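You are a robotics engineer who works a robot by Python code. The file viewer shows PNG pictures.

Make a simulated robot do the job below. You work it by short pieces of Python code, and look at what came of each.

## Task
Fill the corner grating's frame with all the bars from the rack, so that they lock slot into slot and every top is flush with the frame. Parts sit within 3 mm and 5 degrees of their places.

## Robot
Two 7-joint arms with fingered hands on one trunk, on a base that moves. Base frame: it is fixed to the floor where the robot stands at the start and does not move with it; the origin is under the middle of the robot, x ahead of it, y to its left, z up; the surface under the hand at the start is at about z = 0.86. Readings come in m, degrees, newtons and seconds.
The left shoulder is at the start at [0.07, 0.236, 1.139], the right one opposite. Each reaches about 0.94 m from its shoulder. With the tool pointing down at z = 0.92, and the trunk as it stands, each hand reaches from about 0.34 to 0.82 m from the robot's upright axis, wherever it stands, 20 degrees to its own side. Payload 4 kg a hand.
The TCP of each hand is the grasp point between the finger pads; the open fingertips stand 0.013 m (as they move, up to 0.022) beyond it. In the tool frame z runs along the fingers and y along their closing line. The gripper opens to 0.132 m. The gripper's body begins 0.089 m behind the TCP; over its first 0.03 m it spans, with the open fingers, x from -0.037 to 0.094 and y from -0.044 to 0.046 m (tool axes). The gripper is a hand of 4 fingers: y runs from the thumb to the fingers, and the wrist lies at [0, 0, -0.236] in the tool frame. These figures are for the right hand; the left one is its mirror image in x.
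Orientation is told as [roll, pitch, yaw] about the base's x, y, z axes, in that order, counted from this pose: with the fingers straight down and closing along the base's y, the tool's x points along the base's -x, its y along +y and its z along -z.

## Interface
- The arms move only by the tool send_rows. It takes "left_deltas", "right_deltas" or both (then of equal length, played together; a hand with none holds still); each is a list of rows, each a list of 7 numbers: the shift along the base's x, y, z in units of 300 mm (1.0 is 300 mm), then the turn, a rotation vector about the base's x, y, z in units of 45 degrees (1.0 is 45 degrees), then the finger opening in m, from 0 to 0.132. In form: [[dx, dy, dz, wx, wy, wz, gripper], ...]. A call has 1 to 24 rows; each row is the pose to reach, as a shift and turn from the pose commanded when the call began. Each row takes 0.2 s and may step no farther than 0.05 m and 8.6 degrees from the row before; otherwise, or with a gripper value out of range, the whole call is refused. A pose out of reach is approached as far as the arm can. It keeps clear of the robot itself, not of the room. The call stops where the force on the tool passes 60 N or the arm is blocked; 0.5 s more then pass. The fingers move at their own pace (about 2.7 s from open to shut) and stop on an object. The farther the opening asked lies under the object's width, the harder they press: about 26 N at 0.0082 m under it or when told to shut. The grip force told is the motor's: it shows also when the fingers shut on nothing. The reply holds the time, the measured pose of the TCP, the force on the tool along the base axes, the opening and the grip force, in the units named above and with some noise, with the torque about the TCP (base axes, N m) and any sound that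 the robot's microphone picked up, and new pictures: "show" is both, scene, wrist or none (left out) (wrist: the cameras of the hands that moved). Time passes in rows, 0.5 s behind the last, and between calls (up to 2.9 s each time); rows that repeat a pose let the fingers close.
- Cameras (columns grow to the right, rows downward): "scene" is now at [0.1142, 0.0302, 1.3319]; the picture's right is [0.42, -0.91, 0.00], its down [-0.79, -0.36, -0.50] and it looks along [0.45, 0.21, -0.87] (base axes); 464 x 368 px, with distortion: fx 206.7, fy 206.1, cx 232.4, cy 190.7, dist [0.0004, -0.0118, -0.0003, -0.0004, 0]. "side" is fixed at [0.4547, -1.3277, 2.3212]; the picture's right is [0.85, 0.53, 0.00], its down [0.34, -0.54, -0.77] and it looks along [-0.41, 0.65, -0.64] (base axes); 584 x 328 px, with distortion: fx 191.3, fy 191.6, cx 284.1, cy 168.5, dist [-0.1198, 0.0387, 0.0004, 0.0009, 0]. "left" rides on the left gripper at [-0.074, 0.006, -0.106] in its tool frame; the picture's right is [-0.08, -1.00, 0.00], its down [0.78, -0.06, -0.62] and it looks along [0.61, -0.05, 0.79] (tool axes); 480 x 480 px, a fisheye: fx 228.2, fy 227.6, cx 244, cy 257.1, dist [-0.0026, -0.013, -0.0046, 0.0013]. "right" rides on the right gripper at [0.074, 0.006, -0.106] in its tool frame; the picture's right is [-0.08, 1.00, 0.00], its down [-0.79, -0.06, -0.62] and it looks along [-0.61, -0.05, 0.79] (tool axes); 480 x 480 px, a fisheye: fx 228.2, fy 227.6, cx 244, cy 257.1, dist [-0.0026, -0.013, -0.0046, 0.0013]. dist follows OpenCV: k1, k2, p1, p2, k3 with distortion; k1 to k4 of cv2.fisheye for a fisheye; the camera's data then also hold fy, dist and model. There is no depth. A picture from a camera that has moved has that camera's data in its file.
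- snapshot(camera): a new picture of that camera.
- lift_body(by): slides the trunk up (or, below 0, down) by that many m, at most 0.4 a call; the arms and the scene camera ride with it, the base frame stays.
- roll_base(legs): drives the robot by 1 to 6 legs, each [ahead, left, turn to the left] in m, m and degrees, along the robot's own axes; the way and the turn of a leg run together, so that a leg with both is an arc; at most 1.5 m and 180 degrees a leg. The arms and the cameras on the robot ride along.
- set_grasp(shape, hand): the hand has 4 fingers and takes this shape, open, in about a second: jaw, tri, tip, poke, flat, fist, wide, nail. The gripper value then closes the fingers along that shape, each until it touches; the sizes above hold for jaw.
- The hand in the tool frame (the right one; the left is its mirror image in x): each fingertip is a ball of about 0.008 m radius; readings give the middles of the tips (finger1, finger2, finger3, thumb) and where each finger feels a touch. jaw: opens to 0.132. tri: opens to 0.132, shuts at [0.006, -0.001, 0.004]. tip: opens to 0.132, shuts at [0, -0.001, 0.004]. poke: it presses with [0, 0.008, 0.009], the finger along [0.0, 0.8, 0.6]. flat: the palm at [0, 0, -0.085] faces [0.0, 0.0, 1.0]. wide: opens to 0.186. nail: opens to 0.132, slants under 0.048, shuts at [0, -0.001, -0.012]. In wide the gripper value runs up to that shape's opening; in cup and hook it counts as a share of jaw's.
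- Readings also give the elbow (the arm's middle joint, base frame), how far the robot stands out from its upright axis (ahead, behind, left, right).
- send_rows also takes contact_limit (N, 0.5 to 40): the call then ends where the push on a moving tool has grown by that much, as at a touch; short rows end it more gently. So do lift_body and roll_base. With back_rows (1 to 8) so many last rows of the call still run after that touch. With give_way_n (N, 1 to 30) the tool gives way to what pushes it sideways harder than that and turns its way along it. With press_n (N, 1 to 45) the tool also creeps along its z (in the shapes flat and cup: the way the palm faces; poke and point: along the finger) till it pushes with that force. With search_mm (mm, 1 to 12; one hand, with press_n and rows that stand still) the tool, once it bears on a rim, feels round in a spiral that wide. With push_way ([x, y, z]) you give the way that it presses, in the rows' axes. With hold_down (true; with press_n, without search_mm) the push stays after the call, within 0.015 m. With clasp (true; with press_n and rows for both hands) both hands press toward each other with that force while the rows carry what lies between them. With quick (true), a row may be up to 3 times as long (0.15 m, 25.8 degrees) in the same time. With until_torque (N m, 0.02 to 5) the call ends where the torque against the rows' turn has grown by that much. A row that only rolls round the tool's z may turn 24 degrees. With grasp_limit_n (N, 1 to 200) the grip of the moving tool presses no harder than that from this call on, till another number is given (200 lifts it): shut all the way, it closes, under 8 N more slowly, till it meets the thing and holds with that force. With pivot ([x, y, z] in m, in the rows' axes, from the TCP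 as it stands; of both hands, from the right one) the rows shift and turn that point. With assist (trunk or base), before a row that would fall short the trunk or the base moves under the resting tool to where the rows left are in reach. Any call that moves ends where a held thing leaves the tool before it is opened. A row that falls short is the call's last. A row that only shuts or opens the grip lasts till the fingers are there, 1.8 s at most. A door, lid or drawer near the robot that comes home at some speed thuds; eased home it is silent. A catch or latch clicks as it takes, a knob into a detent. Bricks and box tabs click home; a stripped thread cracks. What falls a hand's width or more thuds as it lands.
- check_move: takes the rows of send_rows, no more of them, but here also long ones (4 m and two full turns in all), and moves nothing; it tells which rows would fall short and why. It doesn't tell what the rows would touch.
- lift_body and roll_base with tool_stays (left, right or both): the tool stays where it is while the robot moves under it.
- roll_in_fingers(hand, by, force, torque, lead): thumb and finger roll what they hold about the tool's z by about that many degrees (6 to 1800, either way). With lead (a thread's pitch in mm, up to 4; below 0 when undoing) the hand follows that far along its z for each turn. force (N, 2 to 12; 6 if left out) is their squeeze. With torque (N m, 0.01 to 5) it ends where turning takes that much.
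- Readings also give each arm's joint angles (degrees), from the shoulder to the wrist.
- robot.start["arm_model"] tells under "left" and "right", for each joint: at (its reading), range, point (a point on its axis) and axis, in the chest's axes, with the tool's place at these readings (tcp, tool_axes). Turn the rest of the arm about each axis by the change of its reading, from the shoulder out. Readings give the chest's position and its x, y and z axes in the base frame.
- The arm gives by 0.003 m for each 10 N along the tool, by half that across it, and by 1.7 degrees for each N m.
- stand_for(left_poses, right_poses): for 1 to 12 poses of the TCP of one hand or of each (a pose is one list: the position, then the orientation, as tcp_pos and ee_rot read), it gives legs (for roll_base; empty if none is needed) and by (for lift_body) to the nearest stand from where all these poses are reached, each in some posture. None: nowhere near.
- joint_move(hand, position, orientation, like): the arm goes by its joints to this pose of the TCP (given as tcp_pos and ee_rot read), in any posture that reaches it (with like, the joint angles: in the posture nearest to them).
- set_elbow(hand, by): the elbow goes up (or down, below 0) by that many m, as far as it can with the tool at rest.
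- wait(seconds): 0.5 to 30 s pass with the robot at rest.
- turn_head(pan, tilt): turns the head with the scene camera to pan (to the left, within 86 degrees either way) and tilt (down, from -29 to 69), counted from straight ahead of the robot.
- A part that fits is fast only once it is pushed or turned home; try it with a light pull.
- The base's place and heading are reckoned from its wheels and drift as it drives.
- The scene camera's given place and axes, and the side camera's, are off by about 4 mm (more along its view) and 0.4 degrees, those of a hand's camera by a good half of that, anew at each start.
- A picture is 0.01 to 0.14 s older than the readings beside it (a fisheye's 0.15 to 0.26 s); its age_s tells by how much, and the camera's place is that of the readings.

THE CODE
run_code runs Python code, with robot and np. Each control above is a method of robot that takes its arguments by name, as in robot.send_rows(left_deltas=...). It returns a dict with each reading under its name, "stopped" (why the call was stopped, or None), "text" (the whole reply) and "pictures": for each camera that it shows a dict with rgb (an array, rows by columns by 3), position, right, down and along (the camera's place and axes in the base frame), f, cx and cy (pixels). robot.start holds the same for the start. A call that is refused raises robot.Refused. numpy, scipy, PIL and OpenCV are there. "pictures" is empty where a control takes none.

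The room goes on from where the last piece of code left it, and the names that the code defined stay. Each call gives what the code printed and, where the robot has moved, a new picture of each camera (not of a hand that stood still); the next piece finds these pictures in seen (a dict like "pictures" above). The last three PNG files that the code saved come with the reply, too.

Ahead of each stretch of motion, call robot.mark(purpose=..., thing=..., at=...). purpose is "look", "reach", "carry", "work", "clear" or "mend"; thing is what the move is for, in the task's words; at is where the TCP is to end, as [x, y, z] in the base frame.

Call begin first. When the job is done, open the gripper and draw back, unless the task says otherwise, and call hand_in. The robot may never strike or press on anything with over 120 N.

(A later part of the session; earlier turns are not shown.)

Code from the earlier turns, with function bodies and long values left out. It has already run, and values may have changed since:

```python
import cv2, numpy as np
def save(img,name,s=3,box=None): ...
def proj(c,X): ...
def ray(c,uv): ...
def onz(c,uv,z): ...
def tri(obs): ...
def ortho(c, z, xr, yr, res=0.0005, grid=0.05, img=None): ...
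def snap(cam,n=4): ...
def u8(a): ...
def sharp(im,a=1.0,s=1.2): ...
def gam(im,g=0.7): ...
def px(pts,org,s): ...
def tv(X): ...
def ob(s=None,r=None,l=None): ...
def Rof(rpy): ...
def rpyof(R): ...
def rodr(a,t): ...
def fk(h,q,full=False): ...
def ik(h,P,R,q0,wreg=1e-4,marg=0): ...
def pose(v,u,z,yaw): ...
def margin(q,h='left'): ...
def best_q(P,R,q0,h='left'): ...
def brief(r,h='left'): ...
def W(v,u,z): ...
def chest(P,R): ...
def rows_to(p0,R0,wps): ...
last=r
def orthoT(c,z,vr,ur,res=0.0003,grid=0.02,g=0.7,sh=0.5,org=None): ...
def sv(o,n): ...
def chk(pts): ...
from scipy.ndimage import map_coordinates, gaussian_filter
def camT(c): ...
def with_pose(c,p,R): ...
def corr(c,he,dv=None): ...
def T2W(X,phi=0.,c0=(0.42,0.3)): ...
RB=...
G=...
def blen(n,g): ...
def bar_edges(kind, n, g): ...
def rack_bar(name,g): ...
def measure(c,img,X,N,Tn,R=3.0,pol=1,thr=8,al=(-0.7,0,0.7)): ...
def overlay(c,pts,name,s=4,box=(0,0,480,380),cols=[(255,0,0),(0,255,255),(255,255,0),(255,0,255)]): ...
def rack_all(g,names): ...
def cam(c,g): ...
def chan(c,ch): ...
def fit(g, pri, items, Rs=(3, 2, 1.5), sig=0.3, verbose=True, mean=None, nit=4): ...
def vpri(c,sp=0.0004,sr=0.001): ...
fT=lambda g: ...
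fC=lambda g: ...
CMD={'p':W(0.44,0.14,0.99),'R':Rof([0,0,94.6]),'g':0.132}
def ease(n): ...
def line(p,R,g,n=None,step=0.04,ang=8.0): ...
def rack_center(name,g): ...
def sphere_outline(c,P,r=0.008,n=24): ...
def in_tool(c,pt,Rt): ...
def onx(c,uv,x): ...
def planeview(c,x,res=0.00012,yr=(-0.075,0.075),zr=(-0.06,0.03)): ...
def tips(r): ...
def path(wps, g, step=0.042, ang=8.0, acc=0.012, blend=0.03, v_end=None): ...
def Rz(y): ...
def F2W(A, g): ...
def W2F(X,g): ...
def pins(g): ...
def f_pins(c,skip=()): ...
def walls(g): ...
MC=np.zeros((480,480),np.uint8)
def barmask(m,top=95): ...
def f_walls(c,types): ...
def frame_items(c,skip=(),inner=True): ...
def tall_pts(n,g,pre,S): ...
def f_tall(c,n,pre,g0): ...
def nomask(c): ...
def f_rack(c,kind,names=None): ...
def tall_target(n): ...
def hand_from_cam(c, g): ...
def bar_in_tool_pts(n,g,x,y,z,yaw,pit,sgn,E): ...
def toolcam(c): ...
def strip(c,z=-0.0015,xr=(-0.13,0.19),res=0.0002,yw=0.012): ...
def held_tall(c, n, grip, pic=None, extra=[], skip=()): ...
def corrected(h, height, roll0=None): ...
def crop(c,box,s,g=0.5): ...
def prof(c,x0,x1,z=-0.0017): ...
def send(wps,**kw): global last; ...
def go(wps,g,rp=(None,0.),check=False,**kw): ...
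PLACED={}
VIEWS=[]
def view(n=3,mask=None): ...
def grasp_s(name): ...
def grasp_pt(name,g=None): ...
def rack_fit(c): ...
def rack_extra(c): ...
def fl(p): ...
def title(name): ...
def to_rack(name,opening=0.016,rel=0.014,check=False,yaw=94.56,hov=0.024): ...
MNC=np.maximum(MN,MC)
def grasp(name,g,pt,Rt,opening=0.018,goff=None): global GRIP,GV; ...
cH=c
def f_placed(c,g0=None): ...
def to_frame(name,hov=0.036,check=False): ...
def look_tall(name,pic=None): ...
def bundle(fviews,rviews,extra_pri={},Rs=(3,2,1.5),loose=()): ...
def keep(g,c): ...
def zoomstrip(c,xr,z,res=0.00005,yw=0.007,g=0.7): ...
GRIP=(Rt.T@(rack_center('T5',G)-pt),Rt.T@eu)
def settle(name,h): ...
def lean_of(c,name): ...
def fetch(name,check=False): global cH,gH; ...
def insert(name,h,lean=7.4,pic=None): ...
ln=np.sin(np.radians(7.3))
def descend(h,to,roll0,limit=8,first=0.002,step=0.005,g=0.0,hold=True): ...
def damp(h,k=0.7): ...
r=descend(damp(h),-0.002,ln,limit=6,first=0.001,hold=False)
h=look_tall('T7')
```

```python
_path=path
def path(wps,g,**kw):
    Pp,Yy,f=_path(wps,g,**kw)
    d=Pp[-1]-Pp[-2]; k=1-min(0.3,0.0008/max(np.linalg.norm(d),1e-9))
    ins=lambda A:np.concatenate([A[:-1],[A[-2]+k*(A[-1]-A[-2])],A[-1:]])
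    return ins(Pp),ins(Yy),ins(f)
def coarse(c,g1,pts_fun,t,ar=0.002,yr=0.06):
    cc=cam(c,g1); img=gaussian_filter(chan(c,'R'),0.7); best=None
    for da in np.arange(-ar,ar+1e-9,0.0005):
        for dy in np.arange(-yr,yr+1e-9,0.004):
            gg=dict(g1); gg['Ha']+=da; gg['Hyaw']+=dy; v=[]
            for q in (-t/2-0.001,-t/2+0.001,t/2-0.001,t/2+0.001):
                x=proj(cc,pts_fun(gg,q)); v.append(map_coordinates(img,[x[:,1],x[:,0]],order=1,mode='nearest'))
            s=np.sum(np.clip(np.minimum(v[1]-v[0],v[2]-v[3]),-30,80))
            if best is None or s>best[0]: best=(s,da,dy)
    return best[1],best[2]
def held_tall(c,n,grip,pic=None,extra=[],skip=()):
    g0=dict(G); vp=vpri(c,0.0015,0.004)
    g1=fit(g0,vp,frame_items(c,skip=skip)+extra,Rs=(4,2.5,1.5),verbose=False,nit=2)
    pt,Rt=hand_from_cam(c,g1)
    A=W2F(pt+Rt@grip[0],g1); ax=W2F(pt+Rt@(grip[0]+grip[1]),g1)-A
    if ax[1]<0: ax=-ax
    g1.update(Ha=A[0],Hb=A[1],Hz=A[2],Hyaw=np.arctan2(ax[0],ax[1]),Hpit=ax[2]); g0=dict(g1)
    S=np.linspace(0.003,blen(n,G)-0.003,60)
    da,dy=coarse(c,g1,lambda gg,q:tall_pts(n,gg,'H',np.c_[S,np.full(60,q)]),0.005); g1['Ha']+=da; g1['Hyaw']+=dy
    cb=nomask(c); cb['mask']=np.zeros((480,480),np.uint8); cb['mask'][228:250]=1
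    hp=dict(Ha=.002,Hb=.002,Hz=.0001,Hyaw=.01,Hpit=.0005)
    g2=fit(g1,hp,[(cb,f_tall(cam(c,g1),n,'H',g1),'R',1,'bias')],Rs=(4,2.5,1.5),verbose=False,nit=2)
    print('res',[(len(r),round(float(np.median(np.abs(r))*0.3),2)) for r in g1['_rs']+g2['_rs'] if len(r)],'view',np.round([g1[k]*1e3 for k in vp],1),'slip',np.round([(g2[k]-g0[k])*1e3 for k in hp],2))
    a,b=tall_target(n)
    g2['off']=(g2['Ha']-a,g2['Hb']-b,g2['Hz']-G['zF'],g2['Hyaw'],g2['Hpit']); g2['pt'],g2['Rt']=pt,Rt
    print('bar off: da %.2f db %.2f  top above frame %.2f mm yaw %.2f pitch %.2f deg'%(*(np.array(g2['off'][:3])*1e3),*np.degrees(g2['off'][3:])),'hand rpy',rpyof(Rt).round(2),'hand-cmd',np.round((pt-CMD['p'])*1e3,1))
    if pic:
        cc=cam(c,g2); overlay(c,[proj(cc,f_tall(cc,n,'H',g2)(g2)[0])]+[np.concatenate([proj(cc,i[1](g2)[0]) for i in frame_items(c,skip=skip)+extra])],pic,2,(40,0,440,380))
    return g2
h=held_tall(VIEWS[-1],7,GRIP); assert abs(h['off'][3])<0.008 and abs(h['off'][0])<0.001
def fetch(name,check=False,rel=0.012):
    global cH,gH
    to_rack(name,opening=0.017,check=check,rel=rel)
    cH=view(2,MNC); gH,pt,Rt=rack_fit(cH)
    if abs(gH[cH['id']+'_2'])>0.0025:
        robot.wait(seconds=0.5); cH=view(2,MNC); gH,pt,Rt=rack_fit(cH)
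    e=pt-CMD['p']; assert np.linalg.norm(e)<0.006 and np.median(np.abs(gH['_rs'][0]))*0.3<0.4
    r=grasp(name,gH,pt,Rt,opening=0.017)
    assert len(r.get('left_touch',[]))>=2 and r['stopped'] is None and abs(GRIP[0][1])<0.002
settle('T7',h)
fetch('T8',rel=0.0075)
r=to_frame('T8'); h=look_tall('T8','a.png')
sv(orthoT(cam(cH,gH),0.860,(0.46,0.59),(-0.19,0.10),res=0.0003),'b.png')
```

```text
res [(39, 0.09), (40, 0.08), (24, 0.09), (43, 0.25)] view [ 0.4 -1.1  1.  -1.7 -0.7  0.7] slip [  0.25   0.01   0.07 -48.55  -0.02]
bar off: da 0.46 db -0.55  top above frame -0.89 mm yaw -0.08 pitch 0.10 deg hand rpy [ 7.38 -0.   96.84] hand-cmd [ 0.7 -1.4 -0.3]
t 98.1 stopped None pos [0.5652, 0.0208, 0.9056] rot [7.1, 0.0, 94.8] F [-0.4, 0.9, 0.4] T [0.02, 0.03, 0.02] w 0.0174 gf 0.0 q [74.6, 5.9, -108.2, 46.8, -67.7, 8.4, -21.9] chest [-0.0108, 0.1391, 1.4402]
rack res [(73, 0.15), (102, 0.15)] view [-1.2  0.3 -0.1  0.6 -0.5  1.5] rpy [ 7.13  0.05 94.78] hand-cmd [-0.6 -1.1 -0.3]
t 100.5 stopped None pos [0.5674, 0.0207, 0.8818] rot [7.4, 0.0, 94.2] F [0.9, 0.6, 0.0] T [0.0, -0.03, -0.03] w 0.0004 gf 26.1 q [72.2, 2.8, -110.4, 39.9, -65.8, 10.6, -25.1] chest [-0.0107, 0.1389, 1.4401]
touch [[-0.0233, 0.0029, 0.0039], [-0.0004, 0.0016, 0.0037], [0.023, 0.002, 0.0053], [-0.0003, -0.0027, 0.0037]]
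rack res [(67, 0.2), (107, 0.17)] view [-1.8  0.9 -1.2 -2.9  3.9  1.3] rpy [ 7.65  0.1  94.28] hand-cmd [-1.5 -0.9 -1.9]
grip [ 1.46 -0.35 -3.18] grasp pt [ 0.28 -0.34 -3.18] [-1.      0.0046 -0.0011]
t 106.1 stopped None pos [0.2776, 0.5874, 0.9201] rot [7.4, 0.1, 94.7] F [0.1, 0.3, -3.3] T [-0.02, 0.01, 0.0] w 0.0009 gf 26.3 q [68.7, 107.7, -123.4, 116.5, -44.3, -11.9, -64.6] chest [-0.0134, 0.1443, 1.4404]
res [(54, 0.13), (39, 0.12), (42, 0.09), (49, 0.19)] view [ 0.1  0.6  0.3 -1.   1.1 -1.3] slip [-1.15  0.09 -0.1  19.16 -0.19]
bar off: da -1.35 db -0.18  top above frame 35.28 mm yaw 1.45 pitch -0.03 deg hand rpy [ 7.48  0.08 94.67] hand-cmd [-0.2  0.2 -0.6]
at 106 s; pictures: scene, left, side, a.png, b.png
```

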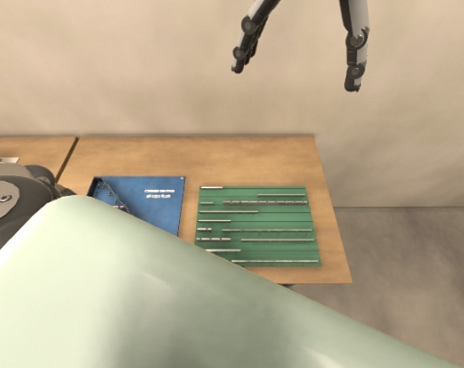

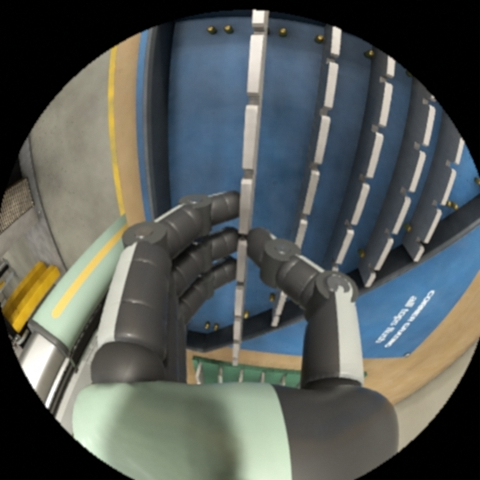

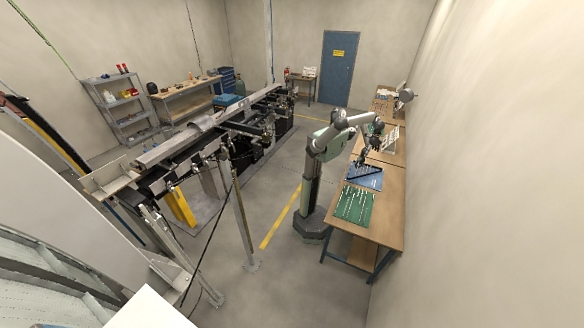

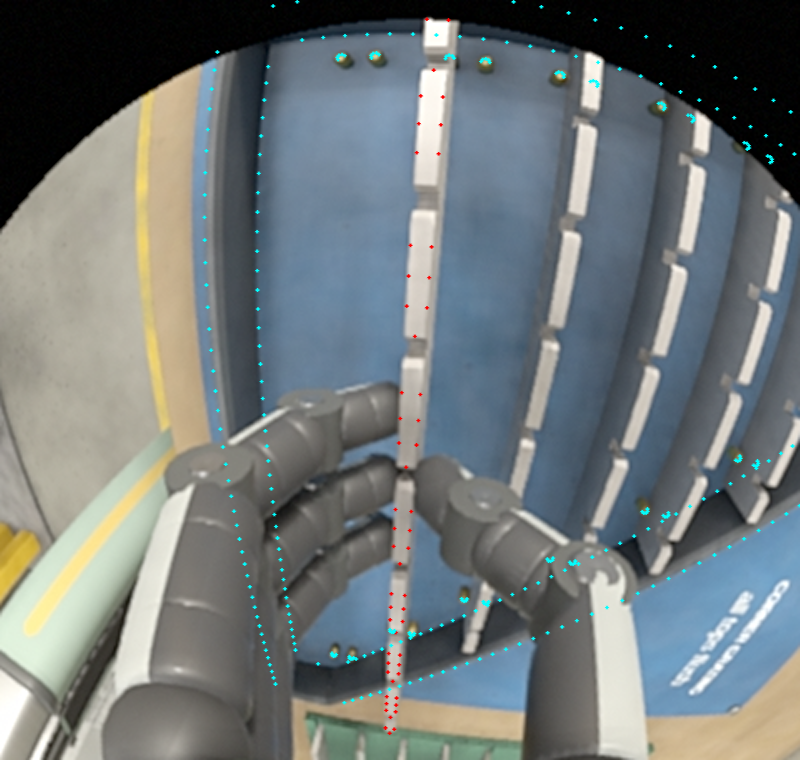

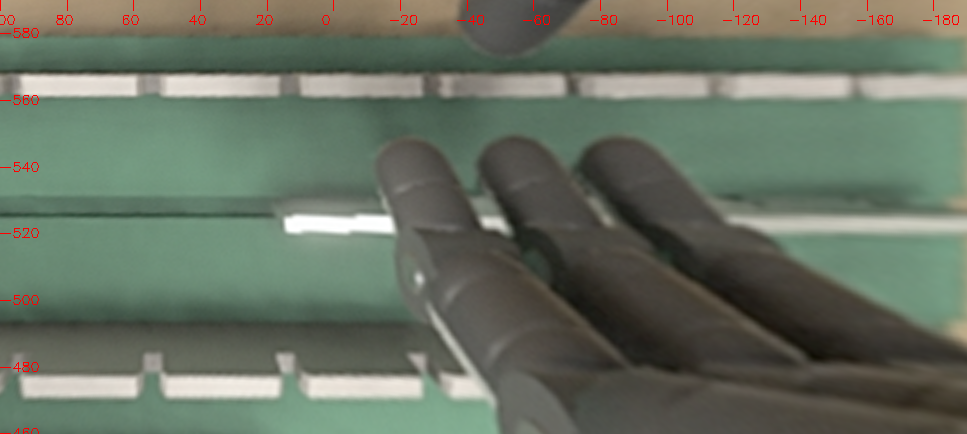

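```python
def barstrip(c,h,name,sr,res=0.00006,yw=0.008,g=0.7):
    # picture rectified onto the plane of the bar's top, s from the long end; up = toward the fingers
    cc=cam(c,h); n=RB[name][2]; ss=np.arange(sr[0],sr[1],res*np.sign(sr[1]-sr[0])); qs=np.arange(yw,-yw,-res); Ss,Qs=np.meshgrid(ss,qs)
    ea=F2W(np.array([1.,0,0]),G)-F2W(np.zeros(3),G); sq=np.sign(h['Rt'][:,1]@ea)
    uv=proj(cc,tall_pts(n,h,'H',np.c_[Ss.ravel(),sq*Qs.ravel()])).reshape(*Ss.shape,2).astype(np.float32)
    o=u8(cv2.remap(gam(sharp(c['rgb'],0.8,1.0),g).astype(np.float32),uv[...,0],uv[...,1],cv2.INTER_CUBIC)).copy()
    for y in np.arange(-7,8,1):
        r_=int(round((yw-y*1e-3)/res)); cv2.line(o,(0,r_),(8,r_),(255,0,0),1); cv2.putText(o,'%d'%y,(10,r_+4),0,0.4,(255,0,0),1)
    return o
def lean_w(c,h,name):
    # lean of the bar in the room (deg, + = foot toward the thumb), from the slot floors' edge on the fingers' side
    cc=cam(c,h); n=RB[name][2]; L=blen(n,G); ea=F2W(np.array([1.,0,0]),G)-F2W(np.zeros(3),G); sq=np.sign(h['Rt'][:,1]@ea)
    A=W2F(cc['position'],h); sc=A[1]-h['Hb']+L/2; qc=sq*(A[0]-h['Ha']-(sc-L/2)*h['Hyaw']); H=A[2]-h['Hz']; k=H/(H+0.01); out=[]
    def edge(s0,s1):
        ss=np.linspace(s0,s1,7); qs=np.arange(0.0002,0.0048,0.00005); Ss,Qs=np.meshgrid(ss,qs)
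        uv=proj(cc,tall_pts(n,h,'H',np.c_[Ss.ravel(),sq*Qs.ravel()])); p=map_coordinates(chan(c,'R'),[uv[:,1],uv[:,0]],order=3).reshape(Ss.shape).mean(1)
        d=-np.gradient(gaussian_filter(p,2)); w=np.clip(d-0.5*d.max(),0,None); return (w@qs)/w.sum(),d.max()
    for i in range(n):
        s=G['a']+i*G['p']
        if abs(s-sc)>0.036: continue
        sf=sc+(s-sc)*k+0.025*(s-sc)
        yt=0.5*(edge(s-0.009,s-0.005)[0]+edge(s+0.005,s+0.009)[0]); yf,st=edge(sf-0.0006,sf+0.0006)
        out.append((round(float(np.degrees(np.arcsin((yt-qc-(yf-qc)/k)/0.01))),1),round(float(st),1)))
    return out,round(qc*1e3,2),round(H*1e3,1)
c=view(8,barmask(MC,0)); h=held_tall(c,8,GRIP); print(lean_w(c,h,'T8'),last['left_fingertips'],last['left_touch'])
sv(barstrip(c,h,'T8',(0.025,0.12)),'b.png')
```

```text
res [(54, 0.14), (39, 0.14), (42, 0.09), (49, 0.19)] view [ 0.1  0.6  0.3 -1.1  1.1 -1.3] slip [-1.15  0.09 -0.1  19.18 -0.19]
bar off: da -1.35 db -0.20  top above frame 35.29 mm yaw 1.45 pitch -0.03 deg hand rpy [ 7.48  0.08 94.67] hand-cmd [-0.2  0.3 -0.6]
([(0.7, 1.4), (-0.5, 1.1)], np.float64(-10.16), np.float64(102.7)) [[-0.0226, 0.0079, 0.0045], [0.0001, 0.0081, 0.0054], [0.0226, 0.007, 0.0051], [-0.0006, -0.0094, 0.0026]] [[-0.0231, 0.0029, 0.004], [-0.0003, 0.002, 0.0043], [0.0233, 0.0007, 0.0051], [0.0002, -0.0031, 0.0041]]
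at 106 s; pictures: b.png
```

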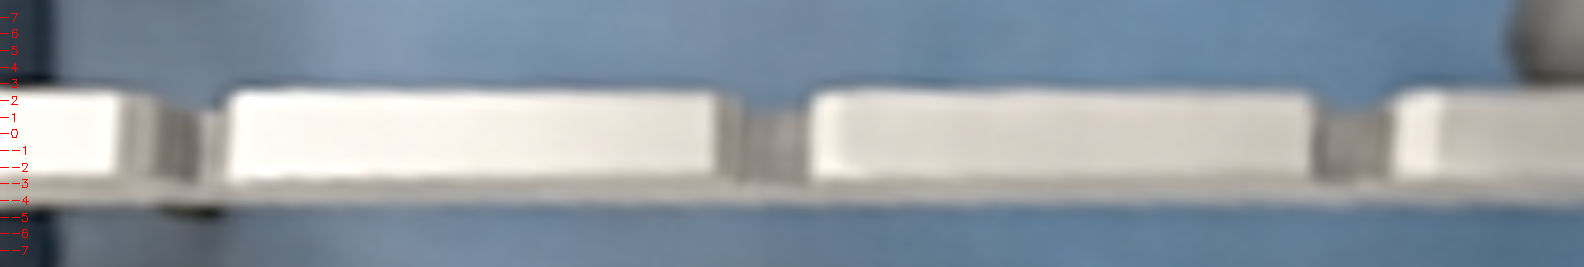

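```python
def insert(name,h,lean=7.4,pic=None):
    ln=np.sin(np.radians(lean)); L=blen(RB[name][2],G)
    r=descend(h,0.013,ln,limit=6,first=0.0015,step=0.006); brief(r)
    h=look_tall(name); print('lean',lean_w(VIEWS[-1],h,name))
    if r['stopped'] or abs(h['off'][0])+abs(h['off'][3])*L/2>0.0028 or abs(h['off'][1])>0.002: print('CHECK'); return h
    r=descend(damp(h,0.8),-0.002,ln,limit=6,first=0.0005,step=0.005,hold=False); brief(r)
    h=look_tall(name,pic)
    sv(np.concatenate([strip(c_,xr=(-0.125,0.185),res=0.0002,z=GRIP[0][2]) for c_ in (GV,VIEWS[-2],VIEWS[-1])],0),'b.png')
    return h
h=insert('T8',h,7.5)
```

```text
t 107.8 stopped None pos [0.279, 0.587, 0.8967] rot [7.7, 0.0, 93.4] F [-0.6, 0.4, -3.2] T [0.02, 0.03, -0.04] w 0.0009 gf 26.6 q [65.8, 102.8, -125.5, 113.1, -38.8, -11.5, -64.9] chest [-0.0116, 0.1439, 1.4419]
res [(24, 0.1), (34, 0.11), (27, 0.07), (46, 0.21)] view [ 0.8 -0.7 -0.2 -0.3 -0.3  1.3] slip [-1.05 -0.29 -0.04  9.91 -0.02]
bar off: da 1.28 db 1.00  top above frame 13.16 mm yaw -0.40 pitch 0.04 deg hand rpy [ 7.61  0.14 93.35] hand-cmd [ 1.  -1.  -0.5]
lean ([(0.4, 2.1), (-2.1, 0.8)], np.float64(-9.57), np.float64(102.5))
t 109.4 stopped stopped in row 4 (left hand): the force on the tool changed by as much as was asked; the commanded pose now lies on the row's line, as far along as the tool got pos [0.2782, 0.5881, 0.8845] rot [7.6, 0.1, 93.4] F [1.6, 0.4, -2.2] T [-0.06, -0.04, 0.01] w 0.0009 gf 26.2 q [64.9, 100.7, -127.3, 111.6, -35.6, -11.4, -64.8] chest [-0.0112, 0.1441, 1.4418]
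res [(15, 0.11), (30, 0.11), (22, 0.06), (50, 0.12)] view [-0.2 -0.5  0.5  0.7  1.5  1.8] slip [-1.17  0.13 -0.09 15.59 -0.14]
bar off: da -0.36 db 0.97  top above frame 0.35 mm yaw -0.05 pitch 0.07 deg hand rpy [ 7.53  0.18 93.37] hand-cmd [ 0.6 -1.4 -0.3]
at 109 s; pictures: scene, left, side, b.png
```

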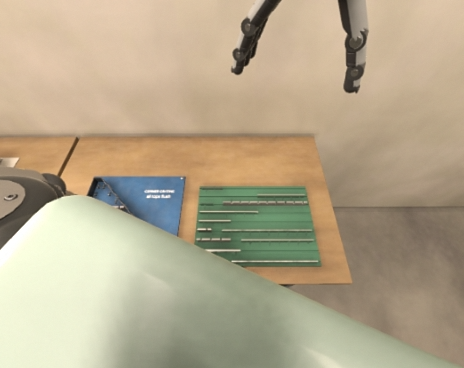

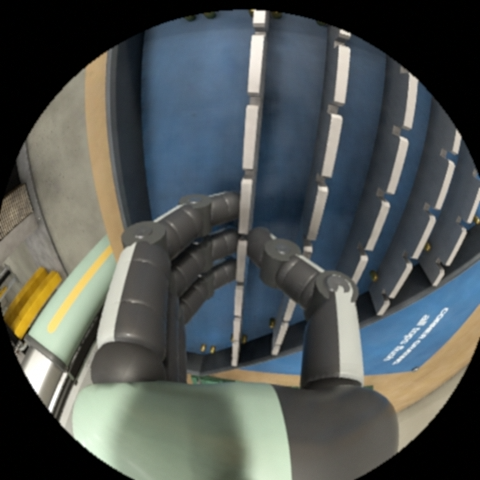

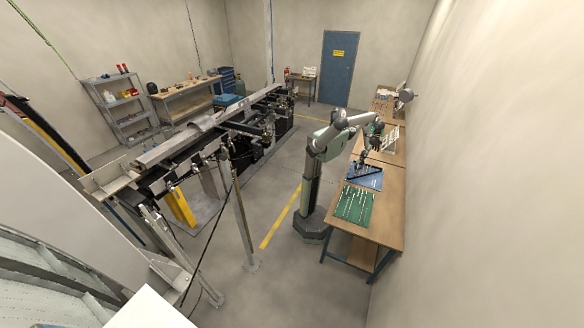

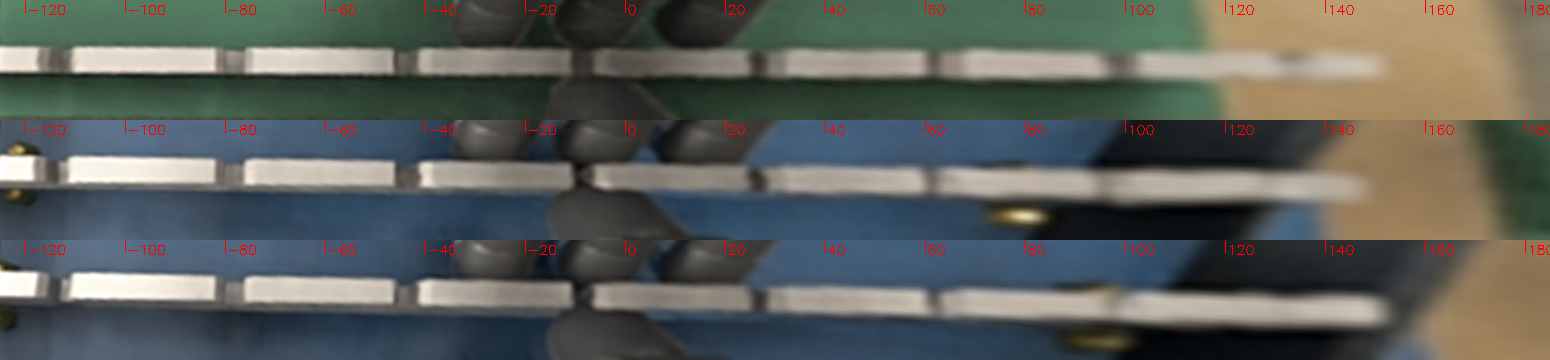

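```python
def setP(name,a,b,yaw):
    pre='P'+name; G.update({pre+'a':a,pre+'b':b,pre+'z':G['zF'],pre+'yaw':yaw,pre+'pit':0.})
for nm in ('T4','T5','T6','T7'):
    a,b=tall_target(RB[nm][2]); setP(nm,a,b,0.)
setP('T8',h['Ha'],h['Hb'],h['Hyaw']); PLACED['T8']={}
def placed_items(c):
    it=[]
    for nm in sorted(c['placed']):
        if nm[0]=='T':
            f=f_tall(c,RB[nm][2],'P'+nm,G); x=proj(c,f(G)[0])
            if np.sum((np.hypot(x[:,0]-244,x[:,1]-257)<238)&(x[:,1]<375))>3: it.append((c,f,'R',1,'bias'))
    return it
def refit_placed(views,names,verbose=True):
    pri={}; mean={}
    for c in views:
        pri.update(vpri(c,0.0015,0.004)); mean.update({k:0. for k in vpri(c)})
    for nm in names:
        pri.update({'P'+nm+'a':0.0007,'P'+nm+'b':0.001,'P'+nm+'yaw':0.006,'P'+nm+'z':0.0003})
        a,b=tall_target(RB[nm][2]); mean.update({'P'+nm+'a':a,'P'+nm+'b':b,'P'+nm+'yaw':0.,'P'+nm+'z':G['zF']})
    g=fit(G,pri,[i for c in views for i in frame_items(c)+placed_items(c)],Rs=(4,2.5,1.5),mean=mean,verbose=False,nit=2)
    for nm in names:
        a,b=tall_target(RB[nm][2]); print(nm,'da %.2f db %.2f dz %.2f yaw %.2f  sd %.2f %.2f'%((g['P'+nm+'a']-a)*1e3,(g['P'+nm+'b']-b)*1e3,(g['P'+nm+'z']-G['zF'])*1e3,np.degrees(g['P'+nm+'yaw']),g['_sd']['P'+nm+'a']*1e3,g['_sd']['P'+nm+'b']*1e3))
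    G.update({k:g[k] for k in pri}); return g
fv_=[c for c in VIEWS if tv(c['position'])[1]>0.4]
print([(c['id'],sorted(c['placed'])) for c in fv_])
g=refit_placed([fv_[i] for i in (0,3,5,6,9,11,12,14,15) if i<len(fv_)],['T4','T5','T6','T7'])
def look_tall(name,pic=None):
    c=view(3,barmask(MC,0 if RB[name][2]>4 else 90))
    return held_tall(c,RB[name][2],GRIP,pic=pic,extra=placed_items(c))
c=VIEWS[-1]; h=held_tall(c,8,GRIP,extra=placed_items(c))
```

```text
[('V2', ['T4']), ('V3', ['T4']), ('V4', ['T4']), ('V7', ['T4', 'T5']), ('V8', ['T4', 'T5']), ('V9', ['T4', 'T5']), ('V12', ['T4', 'T5', 'T6']), ('V13', ['T4', 'T5', 'T6']), ('V14', ['T4', 'T5', 'T6']), ('V15', ['T4', 'T5', 'T6']), ('V16', ['T4', 'T5', 'T6']), ('V19', ['T4', 'T5', 'T6', 'T7']), ('V20', ['T4', 'T5', 'T6', 'T7']), ('V21', ['T4', 'T5', 'T6', 'T7']), ('V22', ['T4', 'T5', 'T6', 'T7'])]
T4 da 0.03 db 0.90 dz -0.03 yaw -0.03  sd 0.09 0.06
T5 da 0.27 db 0.25 dz -0.02 yaw -0.06  sd 0.06 0.06
T6 da 0.00 db -0.01 dz -0.08 yaw -0.09  sd 0.06 0.07
T7 da 0.16 db -1.14 dz 0.01 yaw -0.07  sd 0.05 0.09
res [(15, 0.15), (30, 0.11), (22, 0.13), (14, 0.1), (24, 0.12), (21, 0.16), (35, 0.14), (50, 0.12)] view [-0.4  0.1  0.5 -0.8  0.4  1.3] slip [-1.17  0.13 -0.09 15.58 -0.14]
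bar off: da -0.47 db 0.52  top above frame 0.47 mm yaw -0.08 pitch 0.16 deg hand rpy [ 7.47  0.27 93.34] hand-cmd [ 0.4 -0.9 -0.2]
at 109 s; pictures: none, as the robot has not moved
```

```python
def settle(name,h):
    setP(name,h['Ha'],h['Hb'],h['Hyaw']); PLACED[name]={}
settle('T8',h)
fetch('T9',rel=0.011)
r=to_frame('T9'); h=look_tall('T9','a.png'); print(lean_w(VIEWS[-1],h,'T9'))
sv(orthoT(cam(cH,gH),0.860,(0.46,0.59),(-0.19,0.10),res=0.0003),'b.png')
```

```text
t 116.1 stopped None pos [0.4896, 0.0283, 0.9057] rot [7.5, 0.0, 94.7] F [0.0, 1.9, 0.5] T [-0.04, -0.02, 0.04] w 0.0161 gf 0.0 q [73.6, 14.3, -105.2, 71.3, -67.7, -1.8, -8.2] chest [-0.0109, 0.1408, 1.4393]
rack res [(56, 0.18), (112, 0.14)] view [-0.9  0.2  0.4  0.4 -1.1  1.4] rpy [ 7.3   0.04 94.66] hand-cmd [ 0.1 -1.4  0. ]
t 118.6 stopped None pos [0.4903, 0.0304, 0.8826] rot [7.3, 0.1, 94.7] F [-0.5, 0.0, -0.3] T [0.0, -0.01, -0.04] w 0.0005 gf 25.0 q [71.4, 13.0, -106.3, 67.6, -65.5, -2.0, -10.4] chest [-0.0107, 0.1407, 1.4393]
touch [[-0.0227, 0.0023, 0.0045], [-0.0001, 0.0015, 0.0039], [0.0229, 0.002, 0.0056], [-0.0003, -0.0034, 0.0038]]
rack res [(43, 0.26), (107, 0.22)] view [-2.4  1.3  0.5 -2.9 -3.7  3.4] rpy [ 7.22  0.18 94.63] hand-cmd [ 0.1 -0.4 -0.1]
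grip [-1.14  0.4  -1.62] grasp pt [ 1.06  0.4  -1.61] [-1.     -0.0012 -0.0034]
t 123.9 stopped None pos [0.2434, 0.5639, 0.9224] rot [7.4, 0.1, 94.7] F [-0.1, -0.6, -5.0] T [0.01, 0.02, 0.0] w 0.0 gf 25.4 q [65.3, 109.1, -124.8, 122.5, -40.5, -16.6, -63.4] chest [-0.0122, 0.144, 1.4413]
res [(24, 0.15), (32, 0.18), (41, 0.15), (11, 0.16), (24, 0.08), (30, 0.08), (30, 0.25), (40, 0.34), (50, 0.12)] view [ 0.7  0.5 -0.3 -1.  -0.1  1.2] slip [ 0.   -0.24 -0.06 19.94 -0.31]
bar off: da -0.27 db -0.41  top above frame 37.06 mm yaw 1.13 pitch -0.04 deg hand rpy [ 7.36  0.16 94.65] hand-cmd [-0.3  0.1  1.1]
([(1.3, 3.4), (1.0, 2.2)], np.float64(-9.28), np.float64(104.0))
at 124 s; pictures: scene, left, side, a.png, b.png
```

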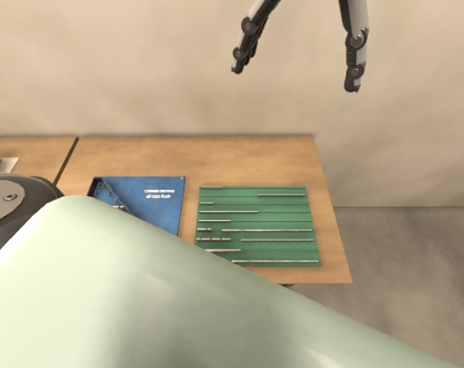

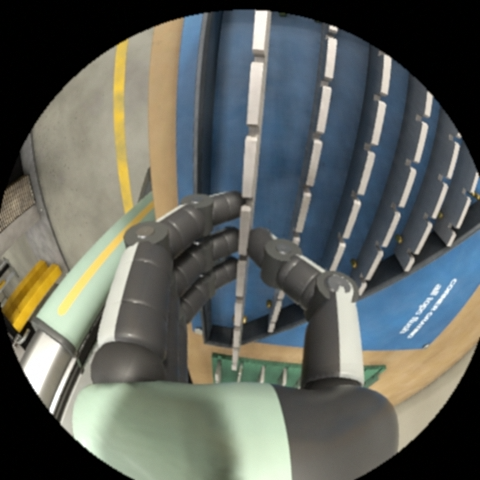

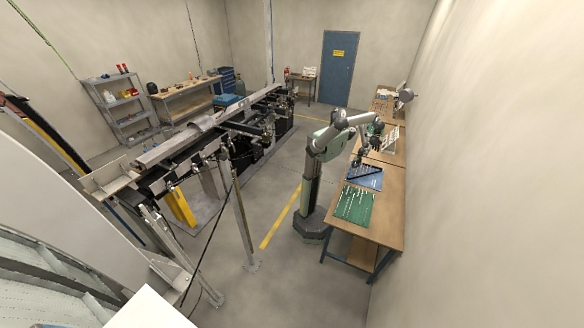

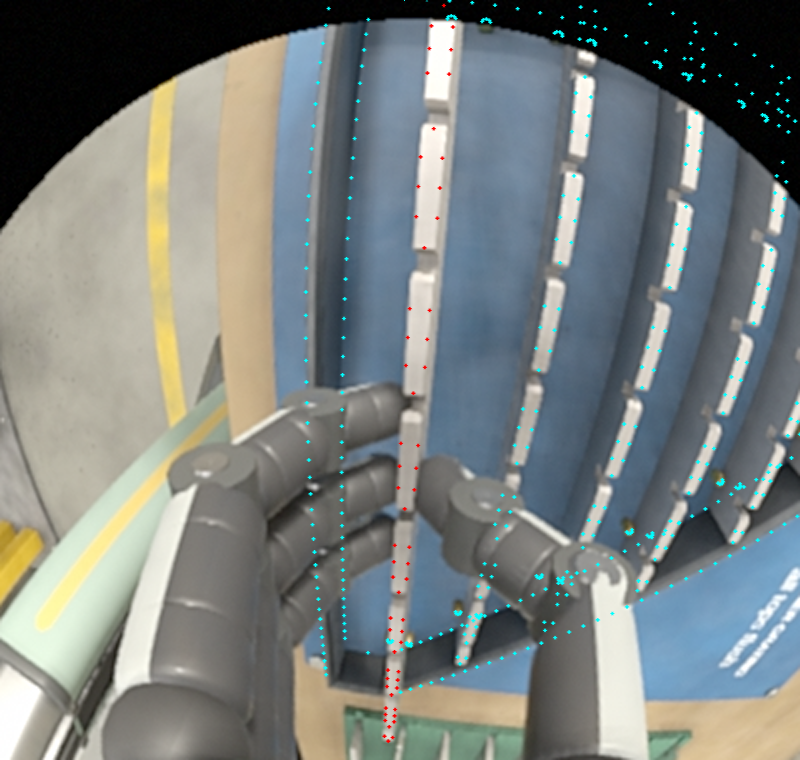

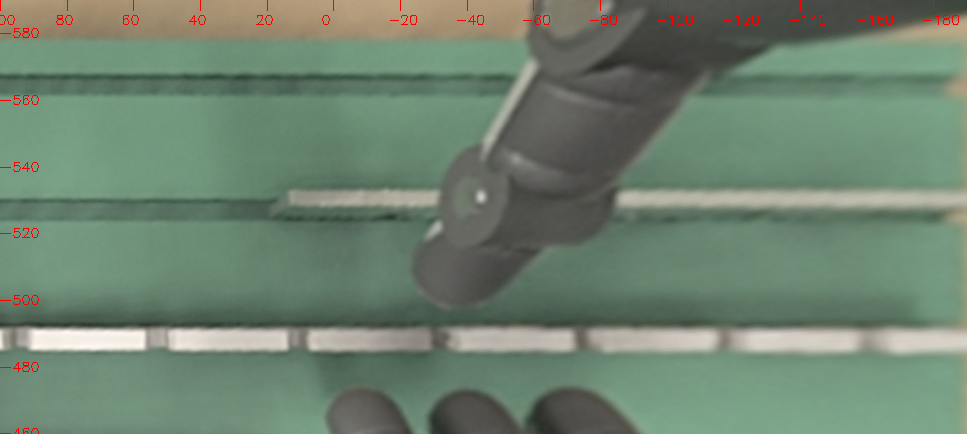

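```python
h=insert('T9',h,8.0)
```

```text
t 125.9 stopped None pos [0.2445, 0.5646, 0.8971] rot [8.1, 0.1, 93.6] F [0.2, 0.3, -3.0] T [0.0, 0.0, 0.0] w 0.0 gf 25.8 q [59.7, 102.8, -125.1, 118.8, -34.1, -16.0, -62.8] chest [-0.0116, 0.1426, 1.4427]
res [(17, 0.15), (25, 0.21), (37, 0.18), (4, 0.15), (18, 0.12), (31, 0.11), (21, 0.28), (40, 0.31), (51, 0.18)] view [-0.2  2.1  0.8 -0.  -2.5  1.5] slip [ 0.18 -0.14 -0.04 11.54 -0.25]
bar off: da -0.36 db 0.09  top above frame 12.84 mm yaw -0.30 pitch -0.03 deg hand rpy [ 7.88  0.17 93.7 ] hand-cmd [-0.8  0.1  0.9]
lean ([(0.3, 3.1), (0.0, 3.4)], np.float64(-9.42), np.float64(103.9))
t 127.4 stopped stopped in row 4 (left hand): the force on the tool changed by as much as was asked; the commanded pose now lies on the row's line, as far along as the tool got pos [0.2449, 0.5658, 0.8879] rot [8.0, 0.1, 93.6] F [0.4, -0.7, -3.4] T [0.02, 0.0, 0.01] w 0.0004 gf 25.7 q [59.1, 101.3, -125.7, 117.6, -32.7, -15.9, -62.6] chest [-0.0118, 0.1452, 1.4415]
res [(17, 0.1), (31, 0.21), (33, 0.16), (3, 0.12), (17, 0.13), (30, 0.13), (22, 0.34), (39, 0.32), (47, 0.23)] view [-1.6  0.3  0.7  0.1 -1.9  0.7] slip [ 0.19  0.08  0.01 11.21 -0.08]
bar off: da 1.07 db 0.31  top above frame 3.75 mm yaw -0.37 pitch -0.07 deg hand rpy [ 7.88  0.11 93.65] hand-cmd [0.3 0.1 1. ]
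at 127 s; pictures: scene, left, side, b.png
```

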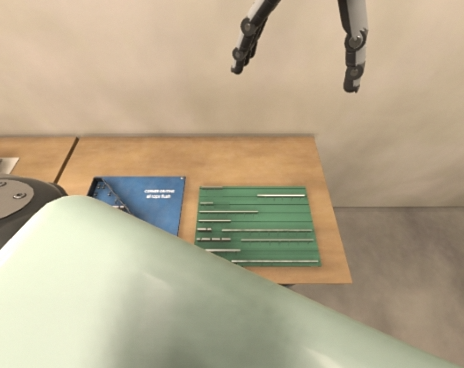

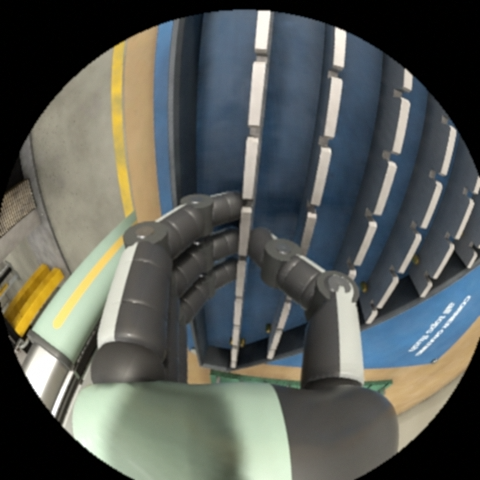

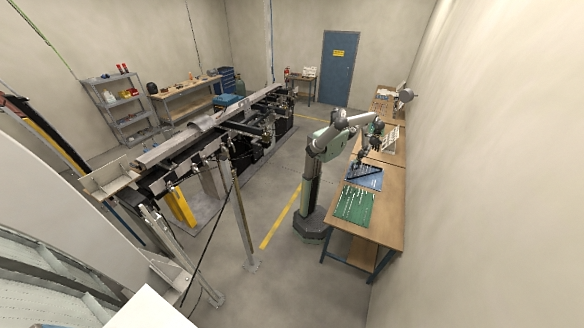

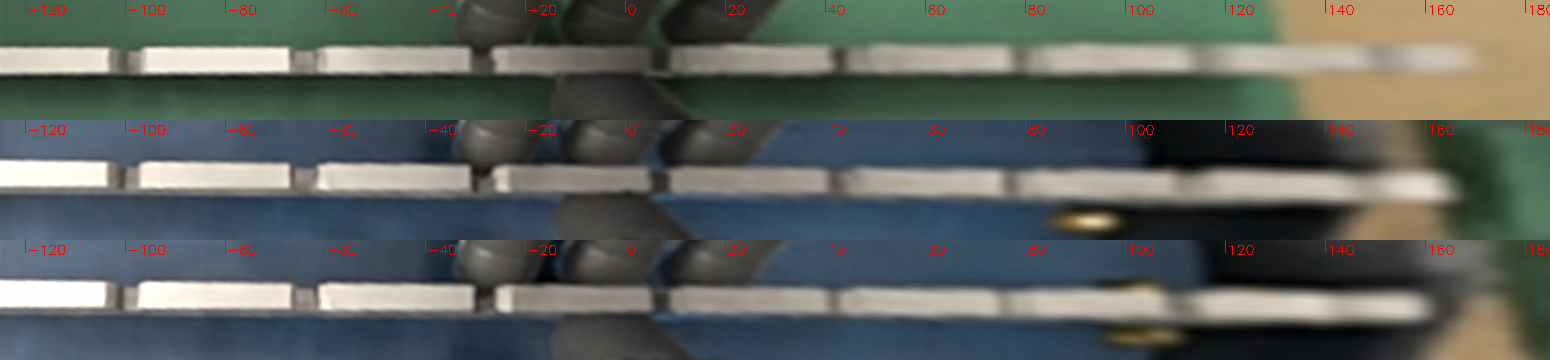

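```python
robot.mark(purpose='mend',thing='slotted bar with 9 slots (one end on a pin)',at=fl(CMD['p']-[0,0,0.004]))
h2=dict(h); o=h['off']; h2['off']=(o[0]*1.1,o[1],o[2],o[3]*1.4,o[4])
r=descend(h2,-0.002,np.sin(np.radians(7.9)),limit=7,first=-0.0005,step=0.003,hold=False); brief(r)
h=look_tall('T9')
sv(np.concatenate([strip(c_,xr=(-0.125,0.185),res=0.0002,z=GRIP[0][2]) for c_ in (GV,VIEWS[-2],VIEWS[-1])],0),'b.png')
```

```text
t 128.5 stopped None pos [0.2434, 0.5635, 0.8857] rot [8.2, 0.2, 94.2] F [-0.9, 0.5, 0.1] T [-0.05, -0.01, -0.05] w 0.0005 gf 25.8 q [57.5, 99.5, -126.1, 116.4, -30.5, -15.7, -61.8] chest [-0.0126, 0.1429, 1.4451]
res [(15, 0.14), (26, 0.23), (32, 0.22), (17, 0.1), (29, 0.12), (22, 0.34), (37, 0.31), (52, 0.23)] view [-0.1  0.3  0.8 -2.  -3.7 -0.7] slip [ 0.34 -0.22 -0.01  9.91 -0.24]
bar off: da -0.13 db 0.82  top above frame -0.27 mm yaw -0.05 pitch 0.04 deg hand rpy [ 7.91  0.23 94.05] hand-cmd [ 0.2 -1.   2.8]
at 128 s; pictures: scene, left, side, b.png
```

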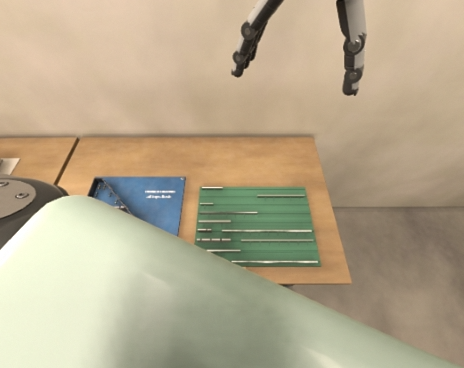

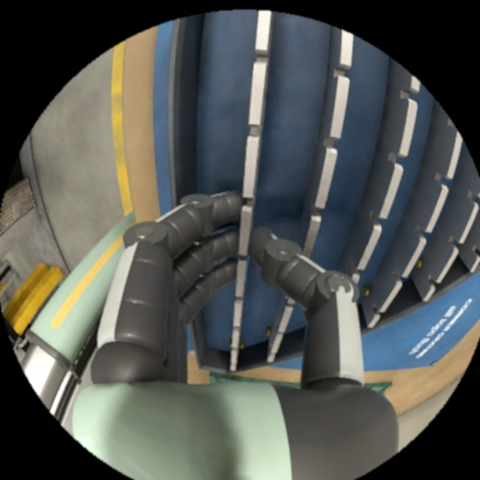

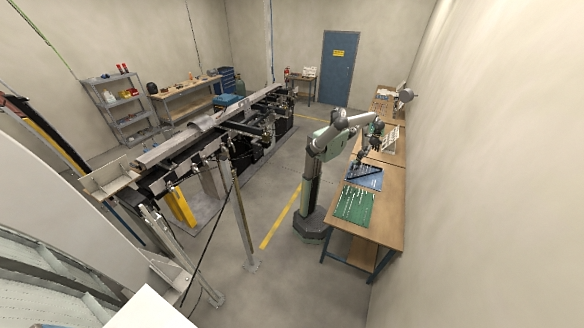

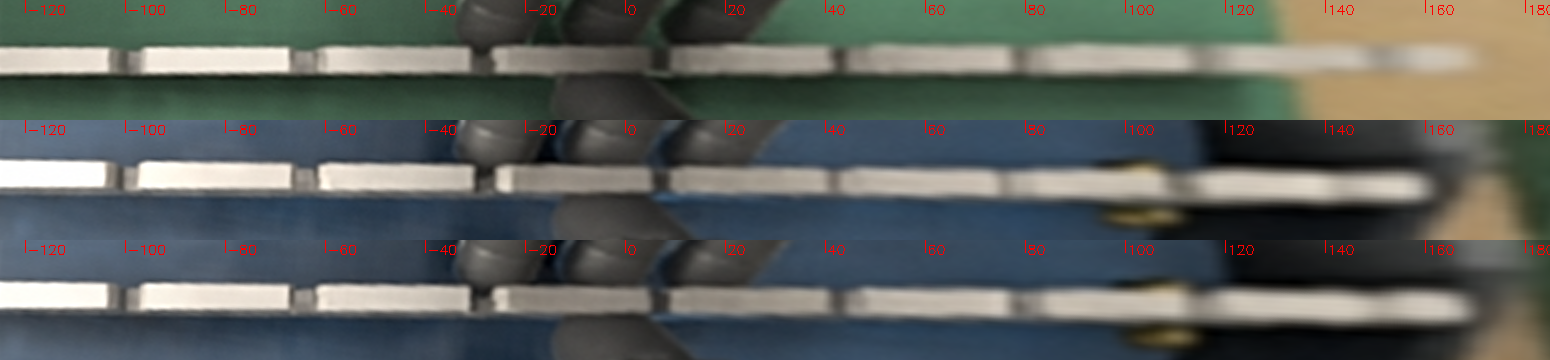

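```python
settle('T9',h)
fetch('T3',rel=0.011,check=False)
r=to_frame('T3'); h=look_tall('T3','a.png'); print(lean_w(VIEWS[-1],h,'T3'))
```

```text
t 133.4 stopped None pos [0.3228, 0.2169, 0.9068] rot [7.7, 0.1, 94.7] F [-0.3, -0.1, 0.1] T [-0.04, -0.01, 0.01] w 0.0172 gf 0.1 q [62.5, 47.3, -104.4, 120.8, -67.4, -25.9, 3.4] chest [-0.0117, 0.1414, 1.4381]
rack res [(39, 0.1), (115, 0.1)] view [-0.9  0.9  0.  -2.3  0.1  0.3] rpy [ 7.61  0.25 94.7 ] hand-cmd [ 1.2 -0.6  0.4]
t 135.7 stopped None pos [0.3198, 0.2203, 0.8836] rot [7.2, 0.0, 94.5] F [-0.2, -0.3, 0.4] T [-0.03, -0.01, 0.03] w 0.0006 gf 25.7 q [59.8, 46.2, -105.4, 117.5, -64.6, -28.2, 0.3] chest [-0.0114, 0.1417, 1.438]
touch [[-0.023, 0.001, 0.004], [-0.0007, 0.0018, 0.0043], [0.0237, 0.0006, 0.0035], [-0.0002, -0.0049, 0.0039]]
rack res [(39, 0.22), (92, 0.13)] view [-0.2  0.6 -0.5 -0.2  0.7  0.7] rpy [ 7.06 -0.12 94.44] hand-cmd [ 0.3 -0.9  0. ]
grip [ 2.04 -0.6  -1.98] grasp pt [-0.16 -0.6  -1.98] [-1.      0.0014  0.0023]
t 142.5 stopped None pos [0.4513, 0.6883, 0.9221] rot [7.1, 0.0, -85.4] F [0.4, 0.1, -1.3] T [0.02, 0.0, -0.01] w 0.0002 gf 25.9 q [62.0, 99.5, -111.0, 91.2, -34.3, 1.5, 106.9] chest [-0.0125, 0.1429, 1.4406]
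res [(39, 0.1), (3, 0.25), (22, 0.12), (28, 0.13), (30, 0.2), (30, 0.11), (27, 0.3), (19, 0.14), (23, 0.17)] view [ 1.  -0.3 -0.2  1.9  1.  -0.1] slip [  0.77  -0.6    0.02 -18.87  -0.01]
bar off: da 0.26 db 0.09  top above frame 36.62 mm yaw -1.09 pitch -0.07 deg hand rpy [  7.05  -0.05 -85.54] hand-cmd [-0.5 -0.7  0.6]
([(3.9, 0.9)], np.float64(-5.74), np.float64(104.0))
at 142 s; pictures: scene, left, side, a.png
```

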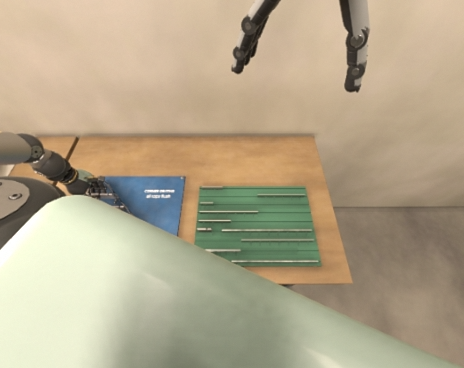

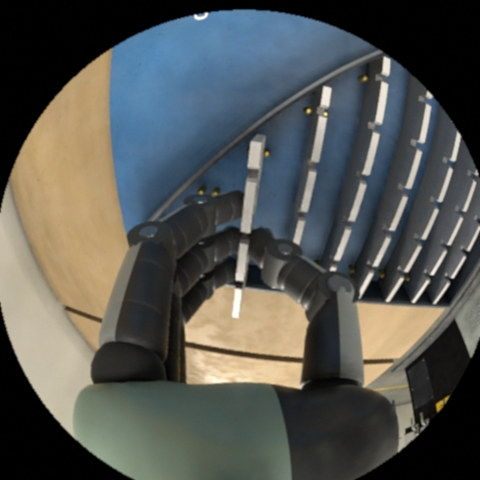

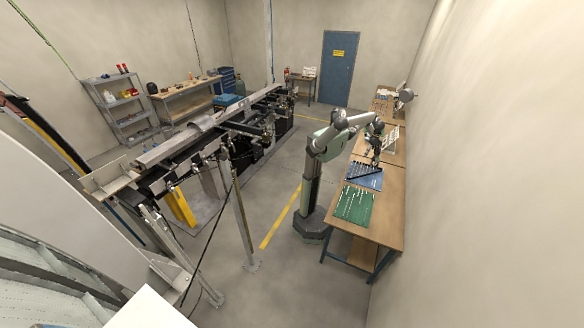

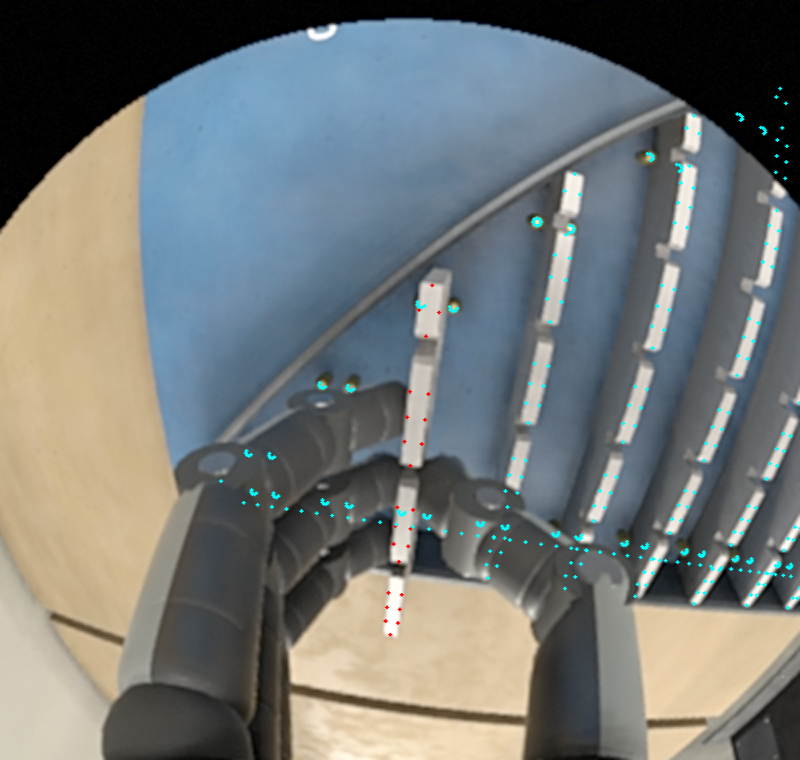

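```python
c=view(8,barmask(MC,90)); h=held_tall(c,3,GRIP,extra=placed_items(c)); print(lean_w(c,h,'T3'),last['left_fingertips'])
sv(barstrip(c,h,'T3',(0.135,0.06)),'b.png')
```

```text
res [(40, 0.13), (3, 0.3), (22, 0.13), (28, 0.12), (30, 0.2), (30, 0.11), (27, 0.32), (19, 0.14), (23, 0.18)] view [ 1.  -0.3 -0.2  2.   1.  -0.3] slip [  0.77  -0.61   0.03 -18.91  -0.02]
bar off: da 0.27 db 0.10  top above frame 36.64 mm yaw -1.10 pitch -0.07 deg hand rpy [  7.05  -0.05 -85.55] hand-cmd [-0.5 -0.8  0.6]
([(3.7, 0.9)], np.float64(-5.74), np.float64(104.0)) [[-0.0227, 0.0063, 0.0049], [0.0005, 0.0054, 0.0053], [0.023, 0.0064, 0.0052], [0.0001, -0.01, 0.0028]]
at 142 s; pictures: b.png
```

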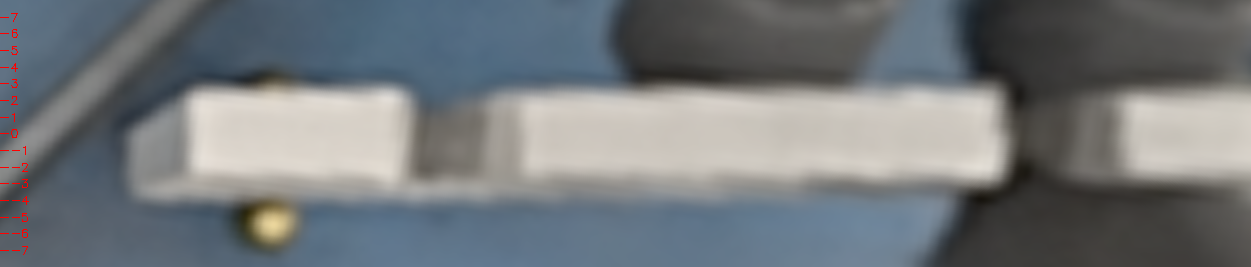

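```python
h=insert('T3',h,8.2)
```

```text
t 143.9 stopped None pos [0.4514, 0.6887, 0.8978] rot [8.5, -0.2, -84.6] F [0.6, -0.5, -0.9] T [-0.03, 0.01, -0.01] w 0.0002 gf 25.7 q [60.2, 96.9, -114.6, 89.3, -27.6, 1.2, 109.2] chest [-0.0123, 0.1429, 1.4405]
res [(31, 0.16), (5, 0.31), (20, 0.12), (26, 0.14), (30, 0.19), (28, 0.09), (21, 0.23), (14, 0.22), (24, 0.15)] view [-1.4 -0.6  2.9  2.5  0.1 -0.3] slip [  0.72  -0.59   0.04 -17.75  -0.04]
bar off: da -0.90 db -0.85  top above frame 15.10 mm yaw -0.08 pitch -0.04 deg hand rpy [  8.44  -0.08 -84.59] hand-cmd [-1.4  0.1  2.7]
lean ([(1.2, 1.9)], np.float64(-8.3), np.float64(103.8))
t 145.6 stopped stopped in row 5 (left hand): the force on the tool changed by as much as was asked; the commanded pose now lies on the row's line, as far along as the tool got pos [0.4505, 0.6879, 0.8838] rot [8.4, -0.1, -84.1] F [0.2, 0.6, -0.4] T [0.01, 0.01, -0.05] w 0.0003 gf 26.4 q [58.9, 94.8, -115.8, 87.6, -25.2, 1.5, 110.7] chest [-0.0122, 0.1433, 1.4405]
res [(24, 0.22), (4, 0.42), (23, 0.16), (21, 0.16), (27, 0.18), (25, 0.08), (17, 0.26), (12, 0.16), (24, 0.27)] view [-1.  -0.7  0.   0.8  1.3  1.7] slip [  0.76  -0.54   0.05 -27.84  -0.06]
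bar off: da -0.10 db 0.86  top above frame -0.67 mm yaw -0.18 pitch -0.05 deg hand rpy [  8.4   -0.07 -84.11] hand-cmd [-1.3 -0.9  0.5]
at 146 s; pictures: scene, left, side, b.png
```

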